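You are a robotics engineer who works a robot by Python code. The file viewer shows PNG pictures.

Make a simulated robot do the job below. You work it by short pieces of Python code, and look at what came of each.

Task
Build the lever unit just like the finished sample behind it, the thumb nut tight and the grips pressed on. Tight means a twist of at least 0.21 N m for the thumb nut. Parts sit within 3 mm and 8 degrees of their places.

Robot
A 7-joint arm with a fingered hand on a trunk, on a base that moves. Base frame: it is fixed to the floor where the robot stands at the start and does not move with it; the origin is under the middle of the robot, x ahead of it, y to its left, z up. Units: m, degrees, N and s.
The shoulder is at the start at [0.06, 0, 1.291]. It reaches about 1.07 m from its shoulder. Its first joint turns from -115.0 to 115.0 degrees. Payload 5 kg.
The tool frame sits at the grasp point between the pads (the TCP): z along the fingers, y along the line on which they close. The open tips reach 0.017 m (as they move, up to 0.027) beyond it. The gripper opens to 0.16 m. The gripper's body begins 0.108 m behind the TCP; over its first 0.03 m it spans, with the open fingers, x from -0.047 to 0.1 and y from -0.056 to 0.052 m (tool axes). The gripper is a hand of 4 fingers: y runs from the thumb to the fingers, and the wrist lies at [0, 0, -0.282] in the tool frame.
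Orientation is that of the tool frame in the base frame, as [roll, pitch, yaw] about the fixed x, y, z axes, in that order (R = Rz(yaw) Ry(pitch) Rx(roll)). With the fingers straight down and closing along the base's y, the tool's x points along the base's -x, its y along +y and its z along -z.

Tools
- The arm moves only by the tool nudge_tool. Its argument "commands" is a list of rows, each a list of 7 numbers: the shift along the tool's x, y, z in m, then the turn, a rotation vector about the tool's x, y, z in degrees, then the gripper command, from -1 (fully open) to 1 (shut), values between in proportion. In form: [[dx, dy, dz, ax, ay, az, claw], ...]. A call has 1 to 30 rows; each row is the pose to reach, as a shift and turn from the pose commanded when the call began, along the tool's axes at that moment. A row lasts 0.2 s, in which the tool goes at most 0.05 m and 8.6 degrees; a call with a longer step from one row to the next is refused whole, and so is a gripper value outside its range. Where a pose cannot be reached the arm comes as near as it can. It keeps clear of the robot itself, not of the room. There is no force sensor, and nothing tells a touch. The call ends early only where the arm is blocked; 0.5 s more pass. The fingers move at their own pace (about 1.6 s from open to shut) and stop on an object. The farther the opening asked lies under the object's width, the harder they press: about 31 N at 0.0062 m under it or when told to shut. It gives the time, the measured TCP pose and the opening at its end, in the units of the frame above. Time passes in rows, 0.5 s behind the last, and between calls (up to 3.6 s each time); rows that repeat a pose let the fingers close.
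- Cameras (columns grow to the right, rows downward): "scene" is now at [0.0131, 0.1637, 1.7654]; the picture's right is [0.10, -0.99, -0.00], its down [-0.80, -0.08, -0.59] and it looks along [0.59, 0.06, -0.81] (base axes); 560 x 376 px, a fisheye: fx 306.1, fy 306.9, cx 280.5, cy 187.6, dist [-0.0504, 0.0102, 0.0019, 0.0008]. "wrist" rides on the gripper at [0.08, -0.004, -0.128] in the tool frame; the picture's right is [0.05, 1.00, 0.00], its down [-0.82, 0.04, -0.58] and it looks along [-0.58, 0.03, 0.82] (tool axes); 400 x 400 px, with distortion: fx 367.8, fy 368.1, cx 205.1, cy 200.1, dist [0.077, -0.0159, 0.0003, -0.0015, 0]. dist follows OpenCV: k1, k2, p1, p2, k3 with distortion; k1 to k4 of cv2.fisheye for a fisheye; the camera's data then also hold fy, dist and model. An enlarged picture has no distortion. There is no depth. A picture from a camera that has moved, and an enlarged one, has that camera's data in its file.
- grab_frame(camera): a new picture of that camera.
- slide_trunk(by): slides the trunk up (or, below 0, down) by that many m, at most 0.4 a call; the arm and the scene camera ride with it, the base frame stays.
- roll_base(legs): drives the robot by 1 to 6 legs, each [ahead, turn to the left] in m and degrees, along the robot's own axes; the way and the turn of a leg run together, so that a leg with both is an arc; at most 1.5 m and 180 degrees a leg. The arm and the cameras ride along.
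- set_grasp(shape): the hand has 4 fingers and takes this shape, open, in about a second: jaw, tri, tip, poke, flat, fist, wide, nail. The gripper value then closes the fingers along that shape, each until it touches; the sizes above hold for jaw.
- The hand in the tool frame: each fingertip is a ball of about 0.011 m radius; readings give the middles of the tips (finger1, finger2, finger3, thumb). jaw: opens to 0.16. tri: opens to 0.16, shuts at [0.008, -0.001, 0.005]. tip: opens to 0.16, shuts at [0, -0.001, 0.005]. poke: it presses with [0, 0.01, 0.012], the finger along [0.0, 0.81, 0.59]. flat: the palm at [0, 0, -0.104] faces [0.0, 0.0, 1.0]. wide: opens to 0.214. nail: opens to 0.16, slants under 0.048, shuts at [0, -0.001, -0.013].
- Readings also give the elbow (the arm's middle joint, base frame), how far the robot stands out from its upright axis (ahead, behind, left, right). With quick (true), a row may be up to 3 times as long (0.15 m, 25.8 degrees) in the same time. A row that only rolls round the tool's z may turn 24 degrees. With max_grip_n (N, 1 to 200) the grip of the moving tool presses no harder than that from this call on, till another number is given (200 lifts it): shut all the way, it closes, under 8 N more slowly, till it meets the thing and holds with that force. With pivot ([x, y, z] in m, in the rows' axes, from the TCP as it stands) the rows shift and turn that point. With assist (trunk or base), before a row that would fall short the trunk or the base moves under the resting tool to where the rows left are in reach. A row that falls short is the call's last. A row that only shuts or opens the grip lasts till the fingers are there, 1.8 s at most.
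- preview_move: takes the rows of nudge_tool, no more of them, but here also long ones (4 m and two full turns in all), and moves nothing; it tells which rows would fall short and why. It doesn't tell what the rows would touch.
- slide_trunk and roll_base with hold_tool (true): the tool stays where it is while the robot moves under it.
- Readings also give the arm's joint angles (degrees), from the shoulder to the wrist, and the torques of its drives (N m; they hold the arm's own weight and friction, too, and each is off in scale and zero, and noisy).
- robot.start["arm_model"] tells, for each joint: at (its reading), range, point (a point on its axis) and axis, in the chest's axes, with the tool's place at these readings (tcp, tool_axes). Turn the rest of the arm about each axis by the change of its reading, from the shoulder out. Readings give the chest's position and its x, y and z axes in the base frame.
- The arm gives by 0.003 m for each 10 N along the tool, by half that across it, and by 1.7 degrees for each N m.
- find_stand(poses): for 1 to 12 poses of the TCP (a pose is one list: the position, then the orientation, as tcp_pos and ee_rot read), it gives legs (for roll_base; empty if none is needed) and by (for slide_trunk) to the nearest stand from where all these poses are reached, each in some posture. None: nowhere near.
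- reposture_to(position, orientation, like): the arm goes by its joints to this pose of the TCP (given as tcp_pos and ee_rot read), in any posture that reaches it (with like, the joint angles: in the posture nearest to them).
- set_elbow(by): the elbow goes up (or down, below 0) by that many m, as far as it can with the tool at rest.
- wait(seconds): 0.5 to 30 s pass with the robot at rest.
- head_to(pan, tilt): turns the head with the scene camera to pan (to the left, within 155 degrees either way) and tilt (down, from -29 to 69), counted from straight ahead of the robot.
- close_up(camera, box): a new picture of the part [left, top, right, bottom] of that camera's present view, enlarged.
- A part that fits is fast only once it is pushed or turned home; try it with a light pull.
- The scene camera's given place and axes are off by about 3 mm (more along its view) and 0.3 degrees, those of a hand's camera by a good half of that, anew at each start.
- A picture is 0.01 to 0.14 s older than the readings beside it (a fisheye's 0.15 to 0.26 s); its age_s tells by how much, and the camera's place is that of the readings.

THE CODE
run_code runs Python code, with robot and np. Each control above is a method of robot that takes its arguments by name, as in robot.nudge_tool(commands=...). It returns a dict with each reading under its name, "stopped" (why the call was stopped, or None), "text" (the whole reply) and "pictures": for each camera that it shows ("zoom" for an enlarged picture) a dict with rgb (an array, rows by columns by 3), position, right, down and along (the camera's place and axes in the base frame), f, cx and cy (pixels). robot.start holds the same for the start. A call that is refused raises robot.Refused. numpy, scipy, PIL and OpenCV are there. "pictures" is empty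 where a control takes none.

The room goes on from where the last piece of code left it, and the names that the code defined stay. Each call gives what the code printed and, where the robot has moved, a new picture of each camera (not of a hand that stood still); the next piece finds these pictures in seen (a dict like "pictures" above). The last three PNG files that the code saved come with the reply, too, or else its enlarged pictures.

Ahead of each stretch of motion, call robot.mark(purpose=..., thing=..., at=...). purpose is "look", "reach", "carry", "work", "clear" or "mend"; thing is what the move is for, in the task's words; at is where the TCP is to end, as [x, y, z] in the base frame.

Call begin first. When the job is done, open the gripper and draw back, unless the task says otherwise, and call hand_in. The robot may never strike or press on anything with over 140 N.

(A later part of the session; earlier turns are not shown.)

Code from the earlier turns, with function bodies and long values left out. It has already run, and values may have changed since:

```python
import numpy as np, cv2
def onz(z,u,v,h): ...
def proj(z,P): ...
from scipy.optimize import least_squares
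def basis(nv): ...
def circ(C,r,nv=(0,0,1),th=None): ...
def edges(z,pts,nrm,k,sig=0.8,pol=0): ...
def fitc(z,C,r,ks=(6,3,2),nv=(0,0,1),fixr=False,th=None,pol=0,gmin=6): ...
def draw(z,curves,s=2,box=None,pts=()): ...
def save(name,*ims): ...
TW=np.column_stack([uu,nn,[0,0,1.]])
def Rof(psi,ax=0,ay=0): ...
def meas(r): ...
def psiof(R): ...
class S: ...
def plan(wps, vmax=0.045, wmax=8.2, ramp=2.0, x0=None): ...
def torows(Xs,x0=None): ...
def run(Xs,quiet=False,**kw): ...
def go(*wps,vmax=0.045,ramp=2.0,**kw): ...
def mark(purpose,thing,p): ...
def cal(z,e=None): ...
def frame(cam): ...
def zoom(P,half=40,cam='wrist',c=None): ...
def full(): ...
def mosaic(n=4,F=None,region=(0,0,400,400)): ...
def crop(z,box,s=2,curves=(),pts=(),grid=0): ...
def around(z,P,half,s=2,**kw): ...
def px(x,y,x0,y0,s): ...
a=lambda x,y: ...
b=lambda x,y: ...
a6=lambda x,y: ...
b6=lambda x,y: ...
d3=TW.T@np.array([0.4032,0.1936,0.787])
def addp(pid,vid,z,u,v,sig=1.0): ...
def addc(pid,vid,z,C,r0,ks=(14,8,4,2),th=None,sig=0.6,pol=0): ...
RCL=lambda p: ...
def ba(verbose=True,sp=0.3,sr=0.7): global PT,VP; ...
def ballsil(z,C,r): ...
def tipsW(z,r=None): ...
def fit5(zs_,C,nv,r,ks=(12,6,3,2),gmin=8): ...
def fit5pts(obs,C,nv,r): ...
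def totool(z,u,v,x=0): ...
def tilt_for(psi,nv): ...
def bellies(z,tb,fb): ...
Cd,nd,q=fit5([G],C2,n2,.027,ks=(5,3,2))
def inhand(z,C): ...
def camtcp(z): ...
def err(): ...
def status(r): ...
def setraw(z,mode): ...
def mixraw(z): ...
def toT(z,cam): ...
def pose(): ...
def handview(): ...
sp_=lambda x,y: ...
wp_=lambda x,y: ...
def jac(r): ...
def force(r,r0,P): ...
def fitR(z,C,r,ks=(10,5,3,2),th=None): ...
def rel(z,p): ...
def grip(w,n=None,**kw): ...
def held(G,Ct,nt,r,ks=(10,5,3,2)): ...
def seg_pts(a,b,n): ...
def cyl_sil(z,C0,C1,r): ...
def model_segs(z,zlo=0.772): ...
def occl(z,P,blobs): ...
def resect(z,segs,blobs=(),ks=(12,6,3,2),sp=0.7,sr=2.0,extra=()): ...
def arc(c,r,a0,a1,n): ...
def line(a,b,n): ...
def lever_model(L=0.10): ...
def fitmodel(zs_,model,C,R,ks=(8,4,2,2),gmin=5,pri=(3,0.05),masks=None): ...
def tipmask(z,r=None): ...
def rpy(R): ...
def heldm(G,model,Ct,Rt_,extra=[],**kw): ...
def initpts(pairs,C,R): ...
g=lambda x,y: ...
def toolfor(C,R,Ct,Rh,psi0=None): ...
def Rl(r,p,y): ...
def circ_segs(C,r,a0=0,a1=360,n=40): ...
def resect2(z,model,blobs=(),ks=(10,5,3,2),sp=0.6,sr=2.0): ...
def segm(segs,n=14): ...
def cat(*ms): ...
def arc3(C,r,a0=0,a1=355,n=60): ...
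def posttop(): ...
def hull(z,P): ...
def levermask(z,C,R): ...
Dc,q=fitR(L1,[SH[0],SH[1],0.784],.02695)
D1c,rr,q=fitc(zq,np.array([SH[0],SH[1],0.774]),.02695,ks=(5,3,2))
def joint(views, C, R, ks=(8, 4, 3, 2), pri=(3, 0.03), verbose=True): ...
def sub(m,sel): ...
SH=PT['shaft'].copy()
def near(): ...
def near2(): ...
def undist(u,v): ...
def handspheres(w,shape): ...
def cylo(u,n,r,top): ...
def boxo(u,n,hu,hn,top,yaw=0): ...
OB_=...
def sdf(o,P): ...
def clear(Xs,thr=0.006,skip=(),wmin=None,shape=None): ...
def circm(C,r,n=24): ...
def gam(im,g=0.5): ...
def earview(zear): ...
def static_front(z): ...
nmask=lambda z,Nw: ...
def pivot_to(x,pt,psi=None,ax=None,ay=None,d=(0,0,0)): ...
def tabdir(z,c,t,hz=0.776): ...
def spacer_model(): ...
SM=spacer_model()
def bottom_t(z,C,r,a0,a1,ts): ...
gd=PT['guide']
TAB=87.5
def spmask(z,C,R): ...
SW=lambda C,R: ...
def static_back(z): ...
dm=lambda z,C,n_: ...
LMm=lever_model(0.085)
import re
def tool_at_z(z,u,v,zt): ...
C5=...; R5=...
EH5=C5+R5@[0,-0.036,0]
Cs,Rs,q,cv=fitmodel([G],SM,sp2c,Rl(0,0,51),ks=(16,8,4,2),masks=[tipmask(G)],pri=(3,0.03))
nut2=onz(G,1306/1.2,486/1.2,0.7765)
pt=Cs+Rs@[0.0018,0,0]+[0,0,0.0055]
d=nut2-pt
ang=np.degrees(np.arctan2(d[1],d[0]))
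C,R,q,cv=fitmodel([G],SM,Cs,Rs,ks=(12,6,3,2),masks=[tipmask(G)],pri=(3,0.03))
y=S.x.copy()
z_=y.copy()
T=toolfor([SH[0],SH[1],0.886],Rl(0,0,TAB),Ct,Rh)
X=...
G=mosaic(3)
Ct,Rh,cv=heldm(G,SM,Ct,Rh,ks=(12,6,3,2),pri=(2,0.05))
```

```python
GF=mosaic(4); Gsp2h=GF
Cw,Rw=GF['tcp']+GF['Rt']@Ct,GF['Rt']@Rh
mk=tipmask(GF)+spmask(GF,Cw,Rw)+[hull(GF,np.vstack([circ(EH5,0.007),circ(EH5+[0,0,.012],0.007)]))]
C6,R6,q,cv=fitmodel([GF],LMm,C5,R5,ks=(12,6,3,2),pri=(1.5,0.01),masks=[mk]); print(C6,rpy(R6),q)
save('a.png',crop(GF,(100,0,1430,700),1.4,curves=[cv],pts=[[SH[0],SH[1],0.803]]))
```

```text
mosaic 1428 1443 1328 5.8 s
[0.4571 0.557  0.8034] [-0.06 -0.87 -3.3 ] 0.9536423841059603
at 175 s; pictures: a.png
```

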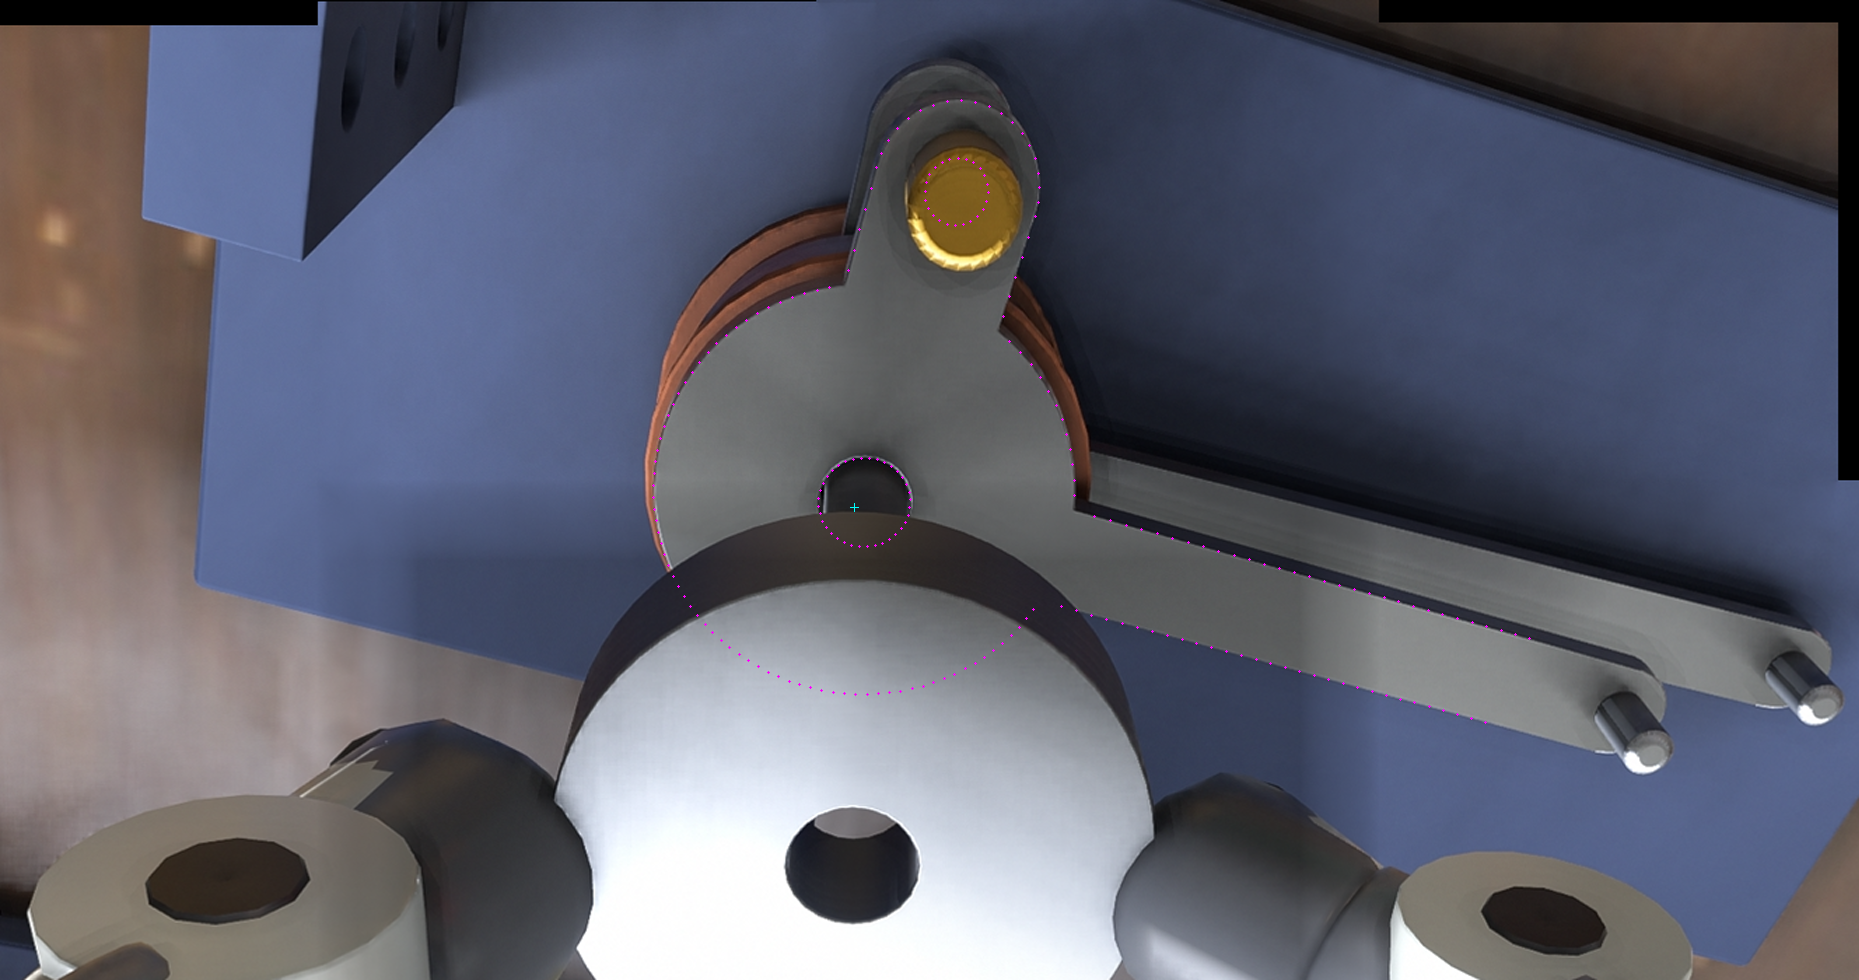

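```python
go(dict(d=(-0.0008,-0.0004,-0.005),r=0.002,v=0.006),dict(d=(0,0,-0.0165),v=0.006))
G=handview(); Z=toT(robot.close_up(camera='wrist',box=[150,140,255,245])['pictures']['zoom'],'wrist')
Ct,Rh,cv=heldm(G,SM,Ct,Rh,ks=(12,6,3,2),pri=(2,0.05))
save('a.png',crop(G,(0,0,2000,2000),1.2,curves=[cv]),crop(Z,(0,0,400,400),2.2,curves=[circ([SH[0],SH[1],0.866],0.00297),circ([gd[0],gd[1],0.847],0.0025)],grid=50))
```

```text
t 176.2 stop None cmd [  0.4568   0.5602   0.8692 189.9659  -0.0329  -0.1703   0.041 ] 
  cam-cmd mm [ 0.1  0.  -0.7] read-cmd [ 1.3 -0.6 -1.3] deg [-0.07 -0.04  0.05] w 0.0449 tips [0.0002, 0.0323, 0.0064] [-0.0002, -0.0343, 0.0038] 
  q [38.6, 33.5, 28.6, 112.0, -36.2, 46.9, -114.1] tau [-0.04, -34.79, 1.59, -7.12, 0.01, -0.09, 0.19]
mosaic 763 688 1124 1.2 s
in hand [0.0027 0.     0.0047] world [0.4573 0.5576 0.8642] rpy [-0.42  0.04 87.49] q 0.92
at 176 s; pictures: scene, wrist, a.png
```

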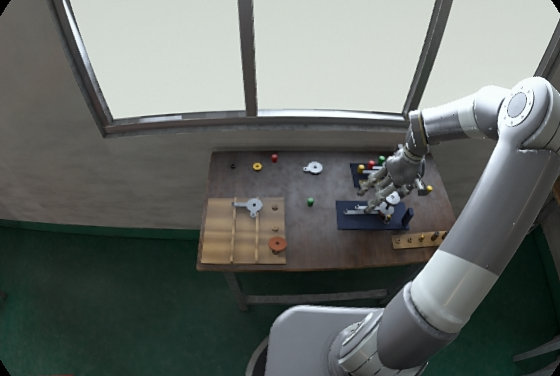

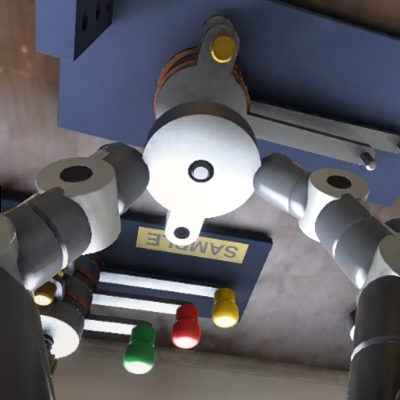

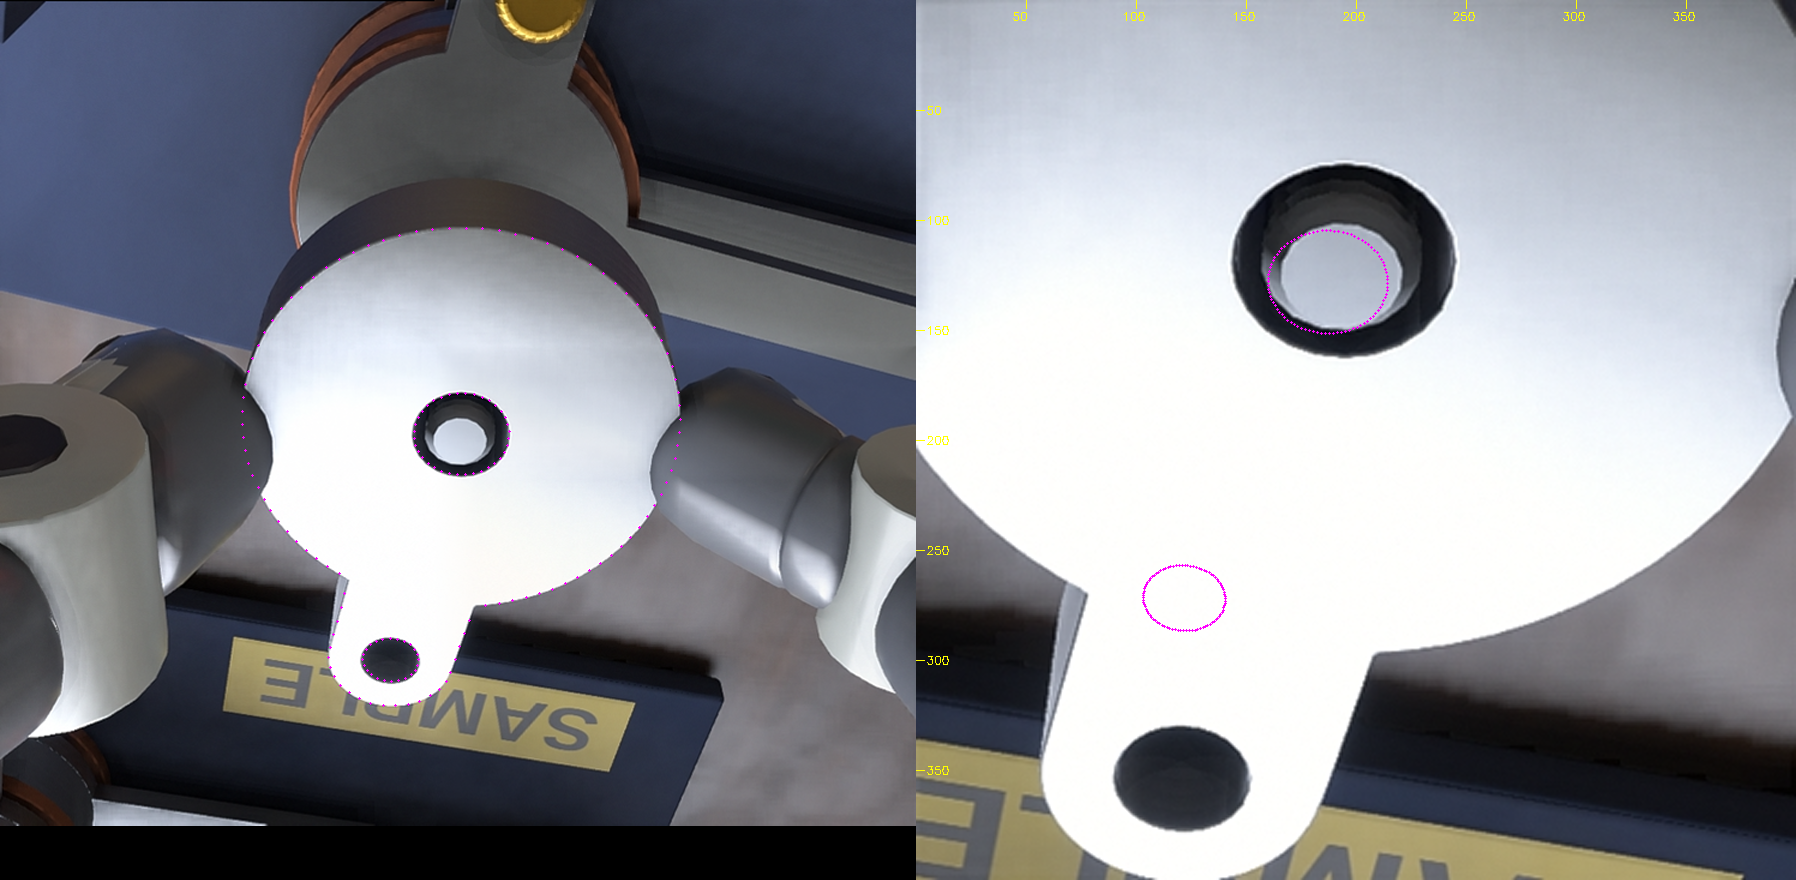

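```python
r0=S.r
go(dict(d=(0.0001,0,-0.010),r=0.002,v=0.004),dict(d=(0,0,-0.0345),v=0.009))
G=handview()
Ct,Rh,cv=heldm(G,SM,Ct,Rh,ks=(12,6,3,2),pri=(2,0.05)); print(force(S.r,r0,TW@S.x[:3]))
save('a.png',crop(G,(0,0,2000,2000),1.2,curves=[cv]))
```

```text
t 178.4 stop None cmd [  0.4569   0.5602   0.8247 189.9659  -0.0329  -0.1703   0.041 ] 
  cam-cmd mm [ 1.5 -0.4 -0.2] read-cmd [ 0.4 -1.4 -2.5] deg [-0.   -0.15  0.01] w 0.0447 tips [0.0002, 0.0323, 0.0064] [-0.0002, -0.0343, 0.0038] 
  q [36.4, 38.2, 25.7, 112.1, -38.0, 41.4, -110.0] tau [0.26, -36.51, 1.45, -6.49, -0.06, 0.09, 0.06]
mosaic 763 688 1124 1.1 s
in hand [0.0026 0.0001 0.005 ] world [0.458  0.5574 0.8196] rpy [-0.33 -0.43 87.6 ] q 0.95
(array([-0.3,  0.4, -0.3]), array([ 0.2, -1.7,  0.2,  0.7,  0.8,  0.1, -0.6]))
at 178 s; pictures: scene, wrist, a.png
```

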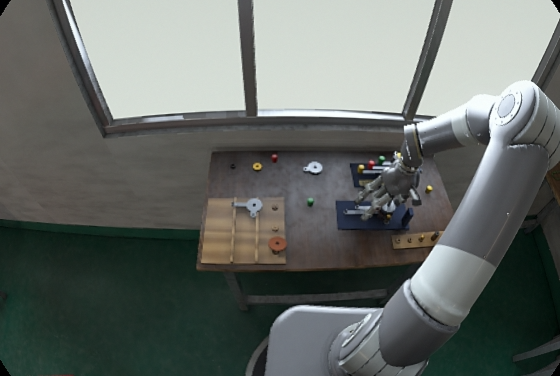

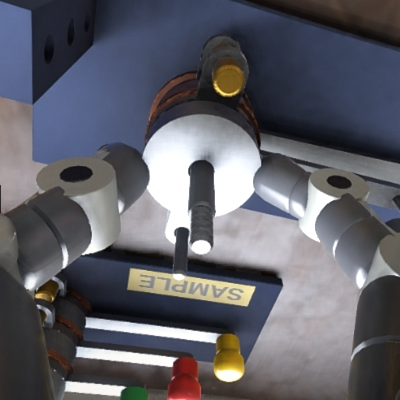

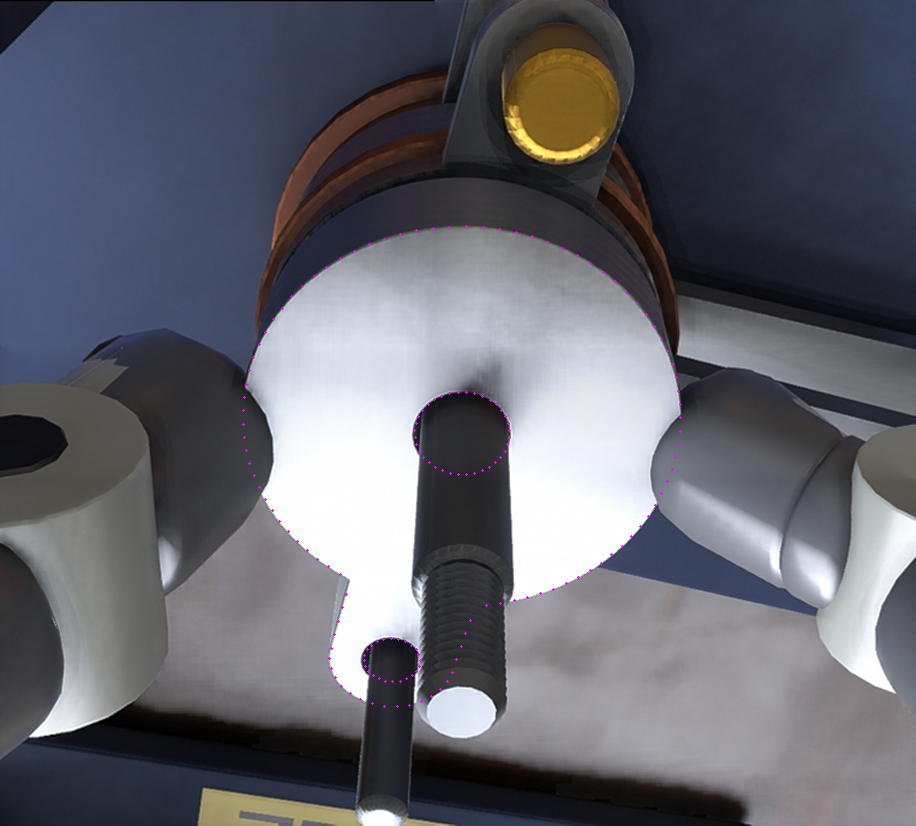

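```python
S.sq=0
y=S.x.copy(); y[2]-=0.0006; z_=y.copy(); z_[6]=0.058
clear(z_,thr=0.008)
run([y,z_])
G=handview()
C7,R7,q,cv=fitmodel([G],SM,[SH[0],SH[1],0.817],Rl(0,0,TAB),ks=(12,6,3,2),masks=[tipmask(G)],pri=(3,0.03)); print(C7,rpy(R7),q)
save('a.png',crop(G,(0,0,2000,2000),1.2,curves=[cv]))
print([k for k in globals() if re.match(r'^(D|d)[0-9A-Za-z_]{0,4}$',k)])
```

```text
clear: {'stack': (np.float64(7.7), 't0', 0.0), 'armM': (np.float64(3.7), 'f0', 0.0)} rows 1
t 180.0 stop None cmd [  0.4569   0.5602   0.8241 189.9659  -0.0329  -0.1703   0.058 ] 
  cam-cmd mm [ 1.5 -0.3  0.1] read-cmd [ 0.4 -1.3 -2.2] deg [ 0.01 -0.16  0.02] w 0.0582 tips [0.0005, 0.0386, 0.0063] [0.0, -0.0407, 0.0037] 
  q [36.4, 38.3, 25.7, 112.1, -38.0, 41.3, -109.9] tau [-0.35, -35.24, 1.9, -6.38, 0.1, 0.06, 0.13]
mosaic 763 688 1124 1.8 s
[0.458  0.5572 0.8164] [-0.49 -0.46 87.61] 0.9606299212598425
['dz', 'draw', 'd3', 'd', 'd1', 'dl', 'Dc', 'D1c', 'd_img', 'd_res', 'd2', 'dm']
at 180 s; pictures: scene, wrist, a.png
```

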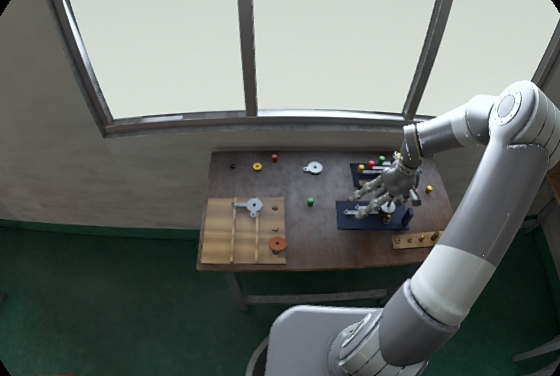

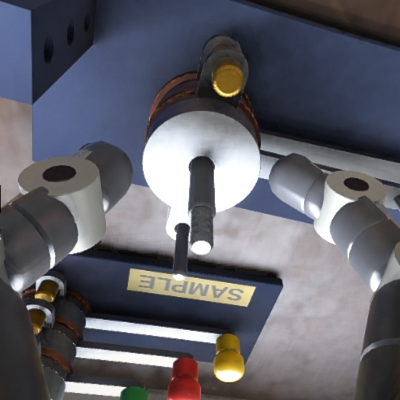

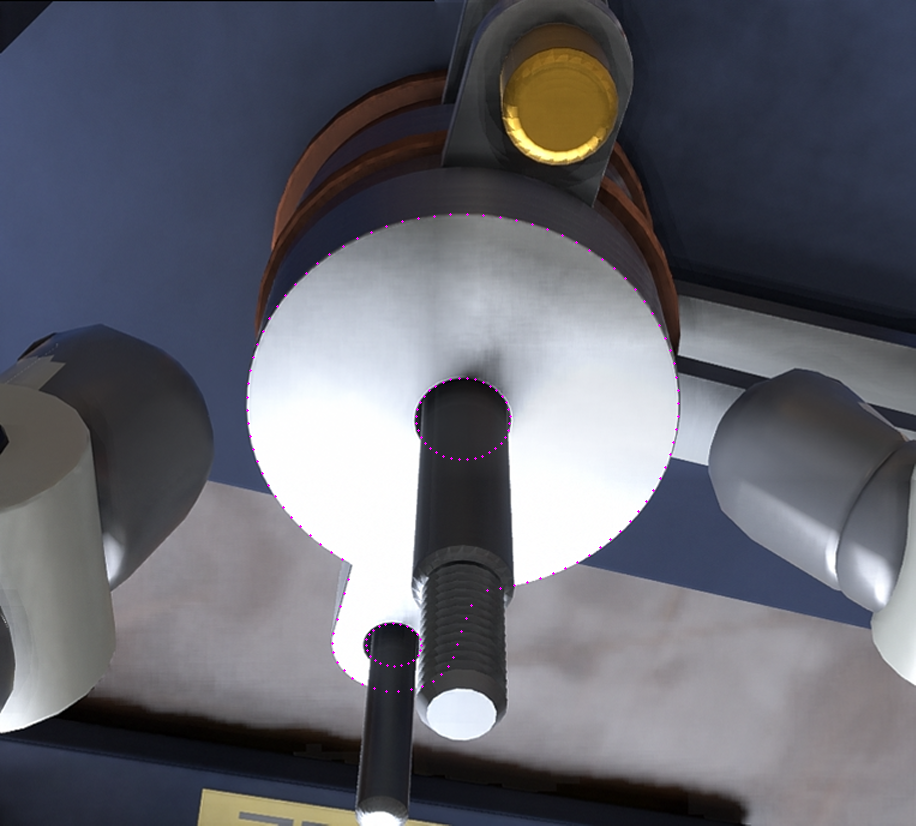

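```python
OB_['stack']=cylo(SH[0],SH[1],0.027,0.817)
sc=frame('scene'); zd=zoom(np.array([0.108,0.456,0.7776]),24,'scene',sc)
print(d3,nd,Dc,D1c)
n0=np.array([0,np.sin(np.radians(15)),np.cos(np.radians(15))])
Cd,ndd,q=fit5([zd],[0.108,0.456,0.7776],n0,0.027); print(Cd,ndd,q)
save('a.png',crop(zd,(100,100,460,460),3,curves=[circ(Cd,0.027,ndd)],grid=50))
```

```text
[0.0965 0.4367 0.787 ] [0.1252 0.2521 0.9596] [0.4587 0.5586 0.7841] [0.4585 0.5579 0.774 ]
[0.1087 0.4583 0.7742] [0.0459 0.2633 0.9636] 1.0
at 180 s; pictures: a.png
```

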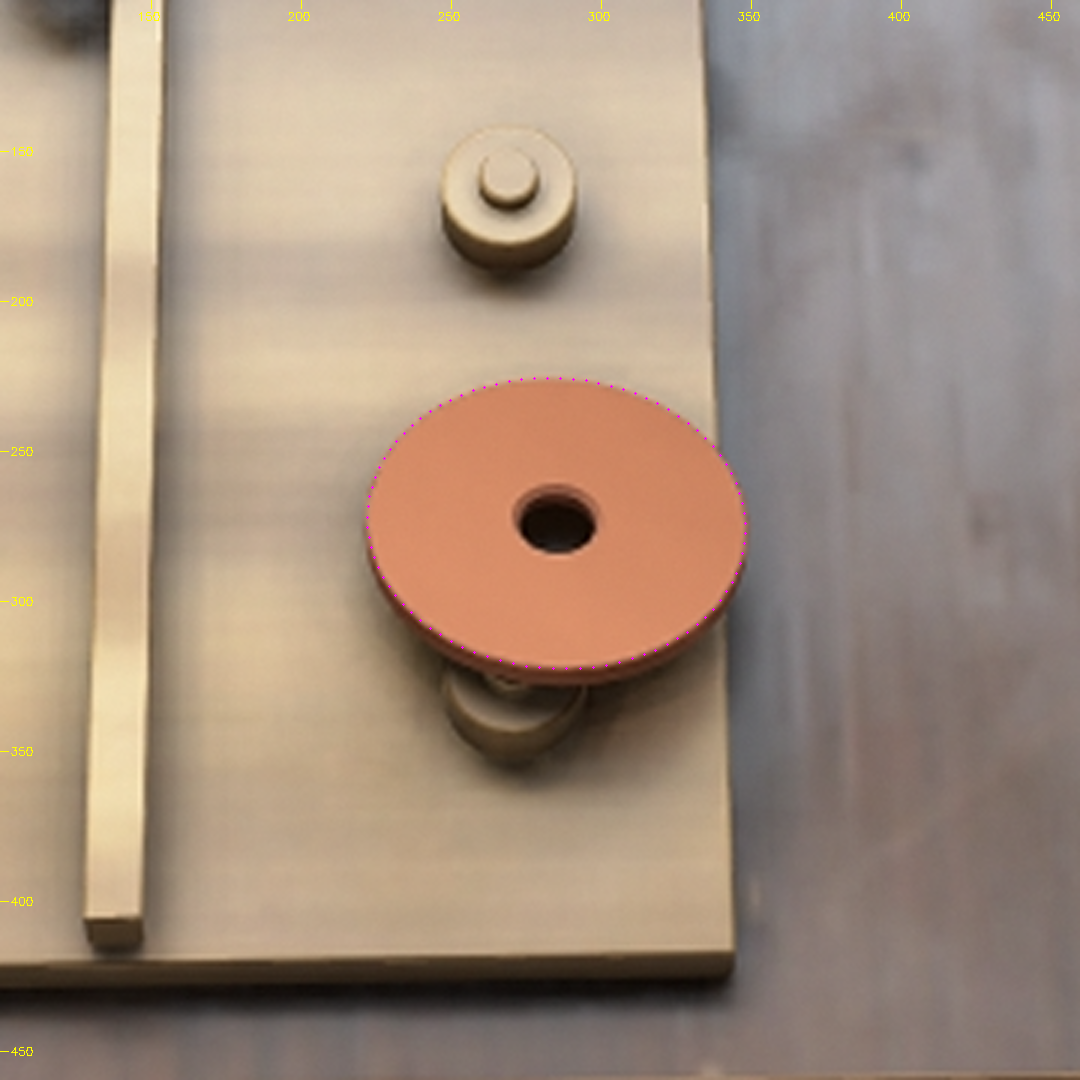

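```python
Cd0=onz(zd,*proj(zd,Cd),0.7786); print(Cd0)
PS=187; a_=tilt_for(PS,ndd); print(a_)
hov=Cd0+ndd*0.036
X=plan([dict(z=0.872,r=0.015,v=0.03),dict(u=0.42,n=0.545,z=0.90,w=0.06,r=0.04),dict(u=0.16,n=0.475,z=0.86,psi=PS,ax=a_[0],ay=a_[1],w=0.066,r=0.04),dict(p=hov,v=0.025)])
clear(X,thr=0.008); print(len(X))
mark('reach','friction disc',Cd0+ndd*0.0063)
run(X,max_grip_n=12)
G=mosaic(3)
Cd,ndd,q=fit5([G],Cd0,ndd,0.027); print(Cd,ndd,q,inhand(G,Cd),G['Rt'].T@ndd)
save('a.png',crop(G,(0,0,2000,2000),1.2,curves=[circ(Cd,0.027,ndd),circ(Cd,0.0055,ndd),np.linspace([0.132,0.396,0.7677],[0.132,0.626,0.7677],80)]))
```

```text
[0.1087 0.4562 0.7786]
[-4.4554 14.8606]
clear: {'stack': (np.float64(2.6), 't0', 0.0), 'shaft': (np.float64(4.8), 't0', 2.5)} rows 14
14
t 183.1 stop None cmd [  0.1103   0.4657   0.8133 187.      -4.4554  14.8606   0.066 ] 
  cam-cmd mm [0.6 0.4 0.4] read-cmd [ 1.2  0.2 -2.2] deg [ 0.09 -0.14  0.26] w 0.0653 tips [-0.0006, 0.0428, 0.0061] [0.0, -0.0448, 0.0039] 
  q [2.6, 40.3, 32.6, 117.3, -32.4, 49.9, -74.3] tau [0.82, -33.53, 2.93, -4.48, 0.29, 0.37, 0.03]
mosaic 1094 1105 1015 3.6 s
[0.1093 0.455  0.7798] [0.0486 0.2676 0.9623] 0.9668874172185431 [ 0.0017 -0.0001  0.0353] [-0.0046 -0.0051 -1.    ]
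at 183 s; pictures: scene, wrist, a.png
```

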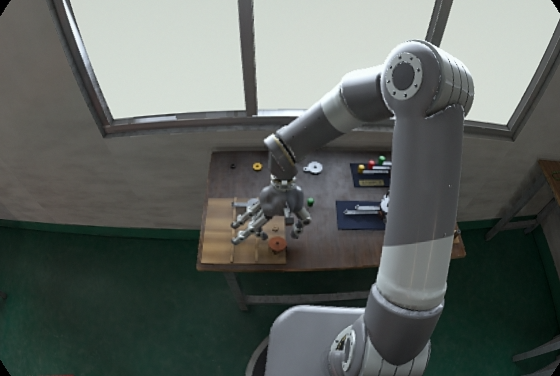

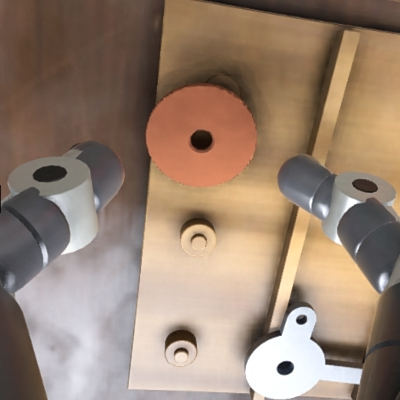

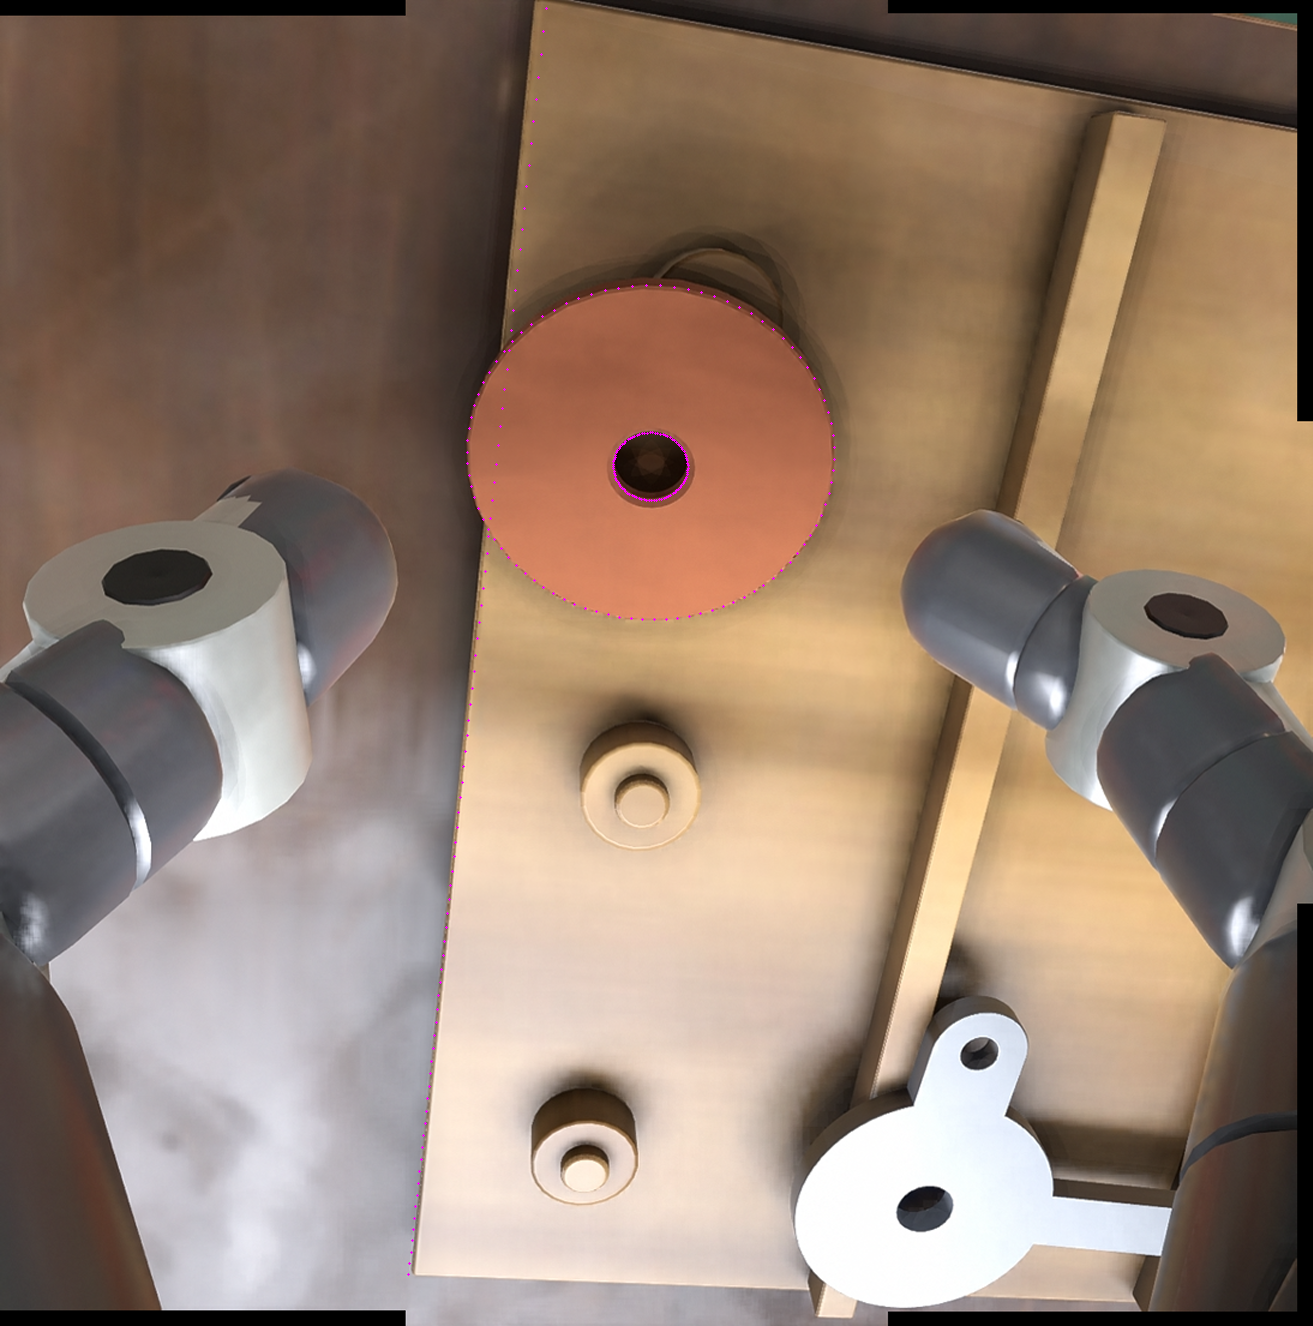

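```python
r0=S.r; Gd3=G
p=rel(G,Cd+ndd*0.0064); print(p)
go(dict(p=p+ndd*0.01,r=0.004,v=0.014),dict(p=p,v=0.008))
G=handview()
C,n_,q=fit5([G],Cd,ndd,0.027); print(C,n_,q,inhand(G,C),G['Rt'].T@n_); print([t.round(4) for t in tipsW(G)],force(S.r,r0,TW@S.x[:3]))
save('a.png',crop(G,(0,0,2000,2000),1.5,curves=[circ(C,0.027,n_)]))
```

```text
[0.1094 0.4565 0.7858]
t 184.6 stop None cmd [  0.1094   0.4565   0.7858 187.      -4.4554  14.8606   0.066 ] 
  cam-cmd mm [ 1.  -1.7  0. ] read-cmd [ 0.7 -0.7 -2.3] deg [-0.06  0.05  0.25] w 0.0653 tips [-0.0006, 0.0428, 0.0061] [0.0, -0.0448, 0.0039] 
  q [1.1, 43.1, 30.8, 118.5, -33.0, 45.2, -71.4] tau [0.52, -34.21, 2.67, -3.88, 0.28, 0.32, 0.07]
mosaic 763 688 1124 1.1 s
[0.1087 0.4551 0.7796] [0.0233 0.2692 0.9628] 0.9416058394160584 [-0.0012  0.0007  0.0062] [-0.008   0.0217 -0.9997]
[array([-0.0097,  0.4178,  0.8179]), array([0.067 , 0.4502, 0.783 ]), array([-0.0163,  0.4751,  0.8013]), array([0.1541, 0.4593, 0.7787])] (array([-0.4,  0.5,  0.5]), array([-0.6, -0.9, -0.1,  0.6, -0.3, -0.2,  0.3]))
at 185 s; pictures: scene, wrist, a.png
```

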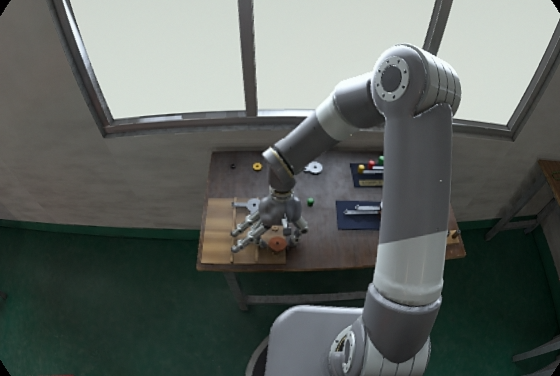

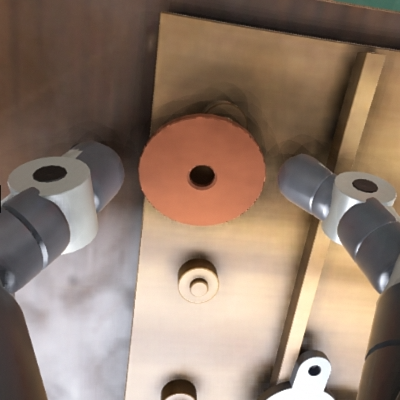

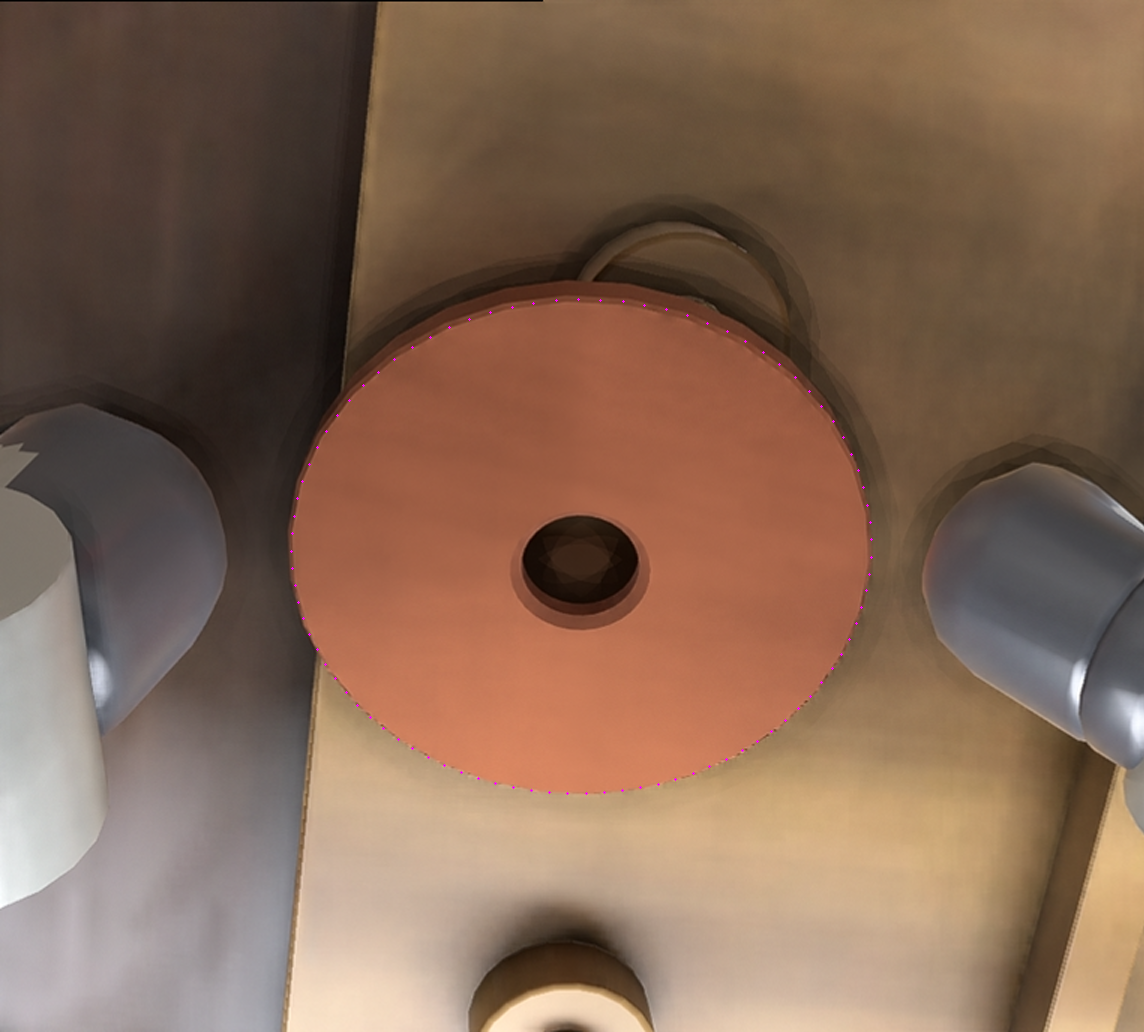

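```python
y=S.x.copy(); y[:3]+=Rof(*y[3:6])@[-0.0011,0.0004,0.0006]; z_=y.copy(); z_[6]=0.047
run([y,y,z_],max_grip_n=12)
G=handview()
Ct,nt,cv=held(G,np.array([0,0,0.0057]),np.array([0,0,-1.]),0.027)
save('a.png',crop(G,(0,0,2000,2000),1.5,curves=[cv]))
```

```text
t 186.8 stop None cmd [  0.1088   0.4573   0.785  187.      -4.4554  14.8606   0.047 ] 
  cam-cmd mm [0.1 0.1 0.2] read-cmd [ 0.7 -0.  -0.8] deg [0.07 0.19 0.24] w 0.0505 tips [0.0002, 0.0359, 0.0062] [0.0001, -0.0346, 0.003] 
  q [1.2, 43.2, 30.9, 118.3, -33.0, 45.3, -71.5] tau [0.41, -32.28, 2.02, -3.82, -0.05, 0.4, 0.1]
mosaic 763 688 1124 1.3 s
in hand [-0.0001  0.0014  0.0064] [ 0.0386 -0.0287 -0.9988] q 0.93 world [0.1072 0.4556 0.779 ] [0.08   0.2284 0.9703]
at 187 s; pictures: scene, wrist, a.png
```

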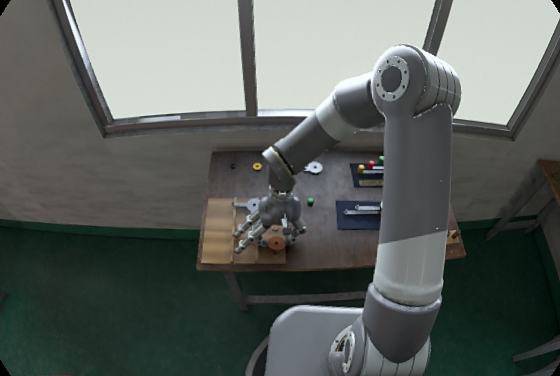

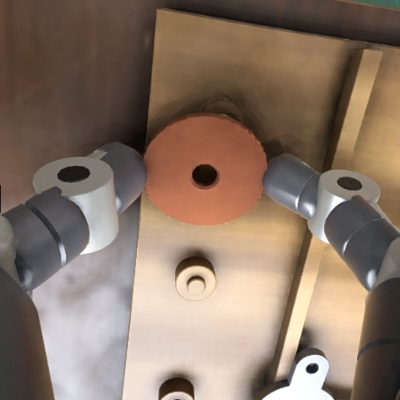

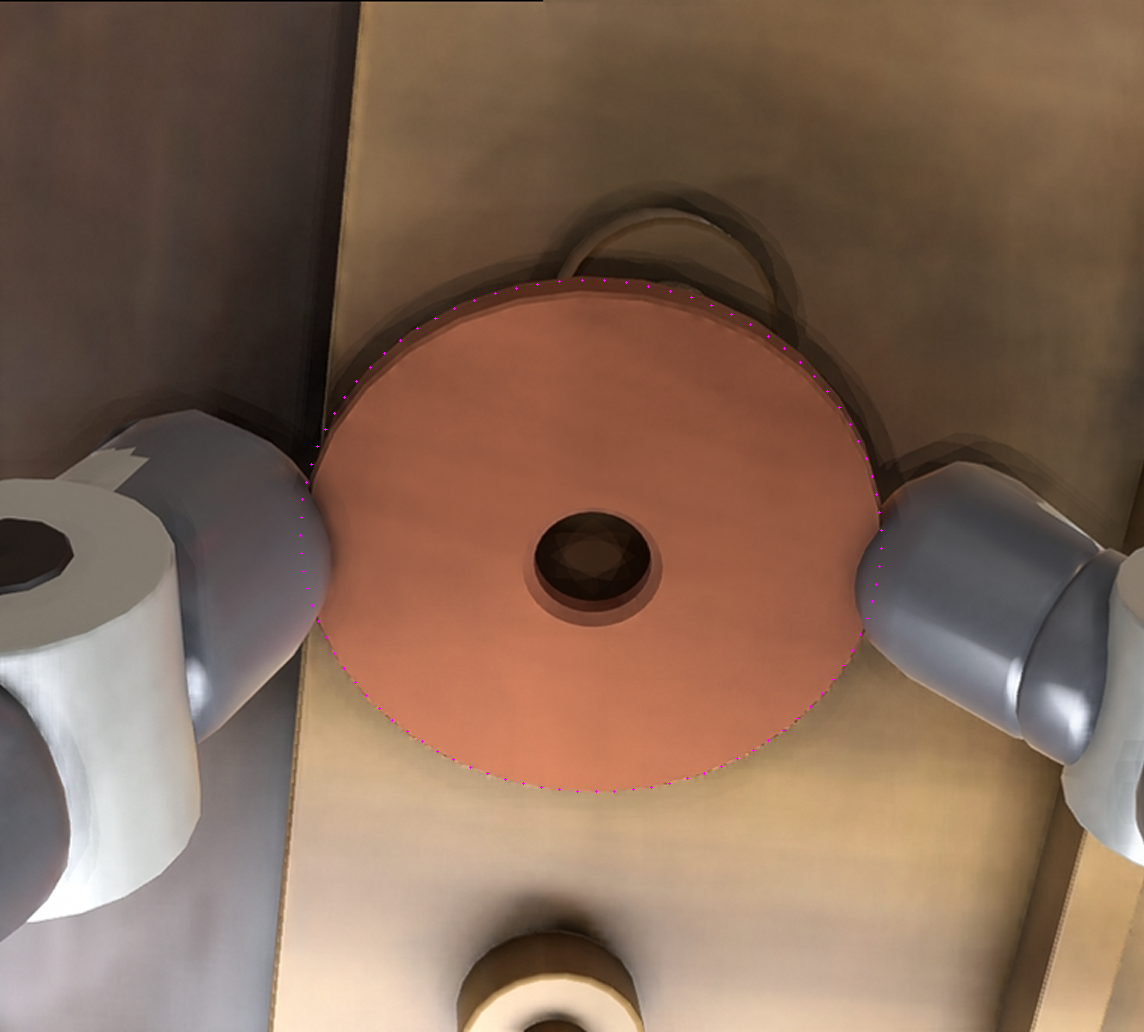

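```python
mark('carry','friction disc',(SH[0],SH[1],0.83))
go(dict(d=(0,0.001,0.012),v=0.006))
G=handview()
Ct,nt,cv=held(G,np.array([-0.0005,0.001,0.006]),np.array([0,0,-1.]),0.027,ks=(6,4,3,2))
print(S.r['fingertips'])
save('a.png',crop(G,(0,0,2000,2000),1.5,curves=[cv]))
```

```text
t 188.1 stop None cmd [  0.1088   0.4583   0.797  187.      -4.4554  14.8606   0.047 ] 
  cam-cmd mm [0.4 0.1 0.5] read-cmd [ 0.8  0.8 -1.2] deg [ 0.06 -0.05  0.3 ] w 0.0499 tips [0.0002, 0.0359, 0.0062] [0.0, -0.0347, 0.0035] 
  q [1.7, 41.8, 31.6, 118.4, -32.7, 46.8, -72.3] tau [0.4, -32.82, 2.5, -4.24, 0.32, 0.47, 0.01]
mosaic 763 688 1124 1.4 s
in hand [-0.0007  0.0017  0.006 ] [-0.0179  0.0031 -0.9998] q 0.97 world [0.107  0.4574 0.7913] [0.0396 0.2796 0.9593]
[[0.0301, 0.0966, 0.0042], [0.0002, 0.0359, 0.0062], [-0.0307, 0.0994, 0.0031], [0.0, -0.0347, 0.0035]]
at 188 s; pictures: scene, wrist, a.png
```

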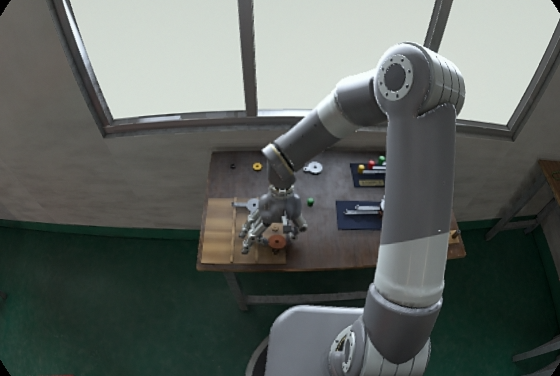

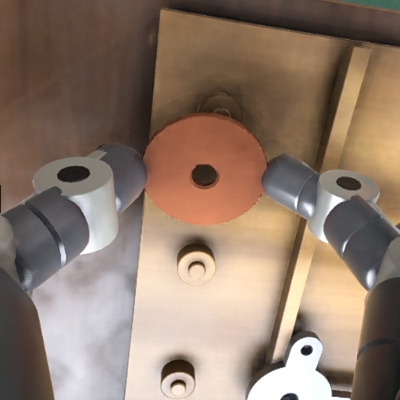

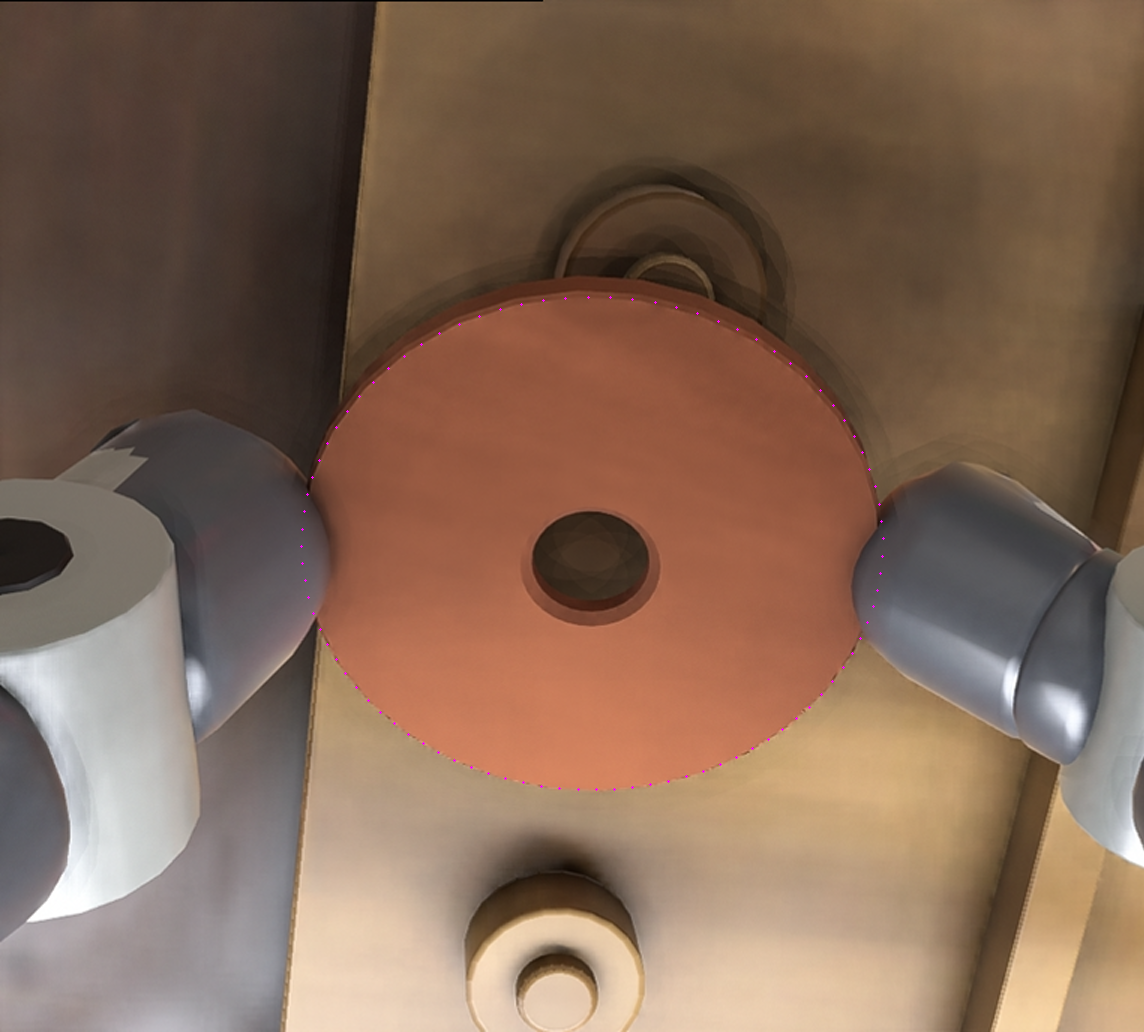

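```python
OB_.pop('d3',None); S.sq=1
def disc_pose(C,psi,Ct,nt):
    s=least_squares(lambda a:(Rof(psi,a[0],a[1])@nt-[0,0,1]),[0,0]); R=Rof(psi,*s.x)
    return dict(p=np.array(C)-R@Ct,psi=psi,ax=s.x[0],ay=s.x[1])
T=disc_pose([SH[0]-0.0005,SH[1]-0.0004,0.878],184,Ct,nt); print(T)
clear(np.r_[T['p']-[0,0,0.0545],184,T['ax'],T['ay'],0.062],thr=0.008)
X=plan([dict(z=0.85,u=0.13,n=0.47,r=0.04,v=0.03),dict(p=T['p']+[-0.07,-0.015,0.018],psi=T['psi'],ax=T['ax'],ay=T['ay'],r=0.04),dict(**T,v=0.022)],ramp=2.5)
clear(X,wmin=0.05); print(len(X))
run(X)
G=mosaic(3)
Ct,nt,cv=held(G,Ct,nt,0.027,ks=(6,4,3,2))
Cw=G['tcp']+G['Rt']@Ct
C8,R8,q,cv2_=fitmodel([G],LMm,C5,R5,ks=(12,6,3,2),pri=(1.5,0.01),masks=[tipmask(G)+dm(G,Cw,G['Rt']@nt)+spmask(G,C7,R7)+[hull(G,np.vstack([circ(EH5,0.007),circ(EH5+[0,0,.012],0.007)]))]]); print(C8,rpy(R8),q)
C9,R9,q,cv3=fitmodel([G],SM,C7,R7,ks=(12,6,3,2),pri=(1.5,0.01),masks=[tipmask(G)+dm(G,Cw,G['Rt']@nt)]); print(C9,rpy(R9),q)
save('a.png',crop(G,(0,0,2000,2000),1.2,curves=[cv,cv3,circ([SH[0],SH[1],0.866],0.004)],pts=[PT[k] for k in ('p++','p+-','p--','p-+')]))
```

```text
{'p': array([0.4593, 0.5568, 0.884 ]), 'psi': 184, 'ax': np.float64(-0.18022336413464737), 'ay': np.float64(-1.0256798999507202)}
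clear: {'stack': (np.float64(3.0), 'f0', 0.0), 'pinM': (np.float64(3.3), 's3_0', 0.0)} rows 1
clear: {} rows 14
14
t 191.4 stop None cmd [  0.4593   0.5568   0.884  184.      -0.1802  -1.0257   0.047 ] 
  cam-cmd mm [ 0.4 -0.5 -0.5] read-cmd [ 1.4 -0.7 -2.2] deg [ 0.06 -0.39  0.15] w 0.0499 tips [0.0002, 0.0359, 0.0062] [0.0, -0.0347, 0.0035] 
  q [38.5, 30.8, 27.5, 113.0, -33.2, 46.6, -111.0] tau [0.64, -33.71, 1.35, -6.24, 0.03, -0.05, 0.11]
mosaic 1094 1105 1015 3.2 s
in hand [-0.0015  0.0013  0.007 ] [-0.0082 -0.0191 -0.9998] q 0.99 world [0.4581 0.558  0.8767] [ 0.0194 -0.0086  0.9998]
[0.458  0.5561 0.8058] [-2.63 -0.3  -2.78] 0.956989247311828
[0.4576 0.5571 0.8172] [-0.37 -1.11 87.61] 0.9846153846153847
at 191 s; pictures: scene, wrist, a.png
```

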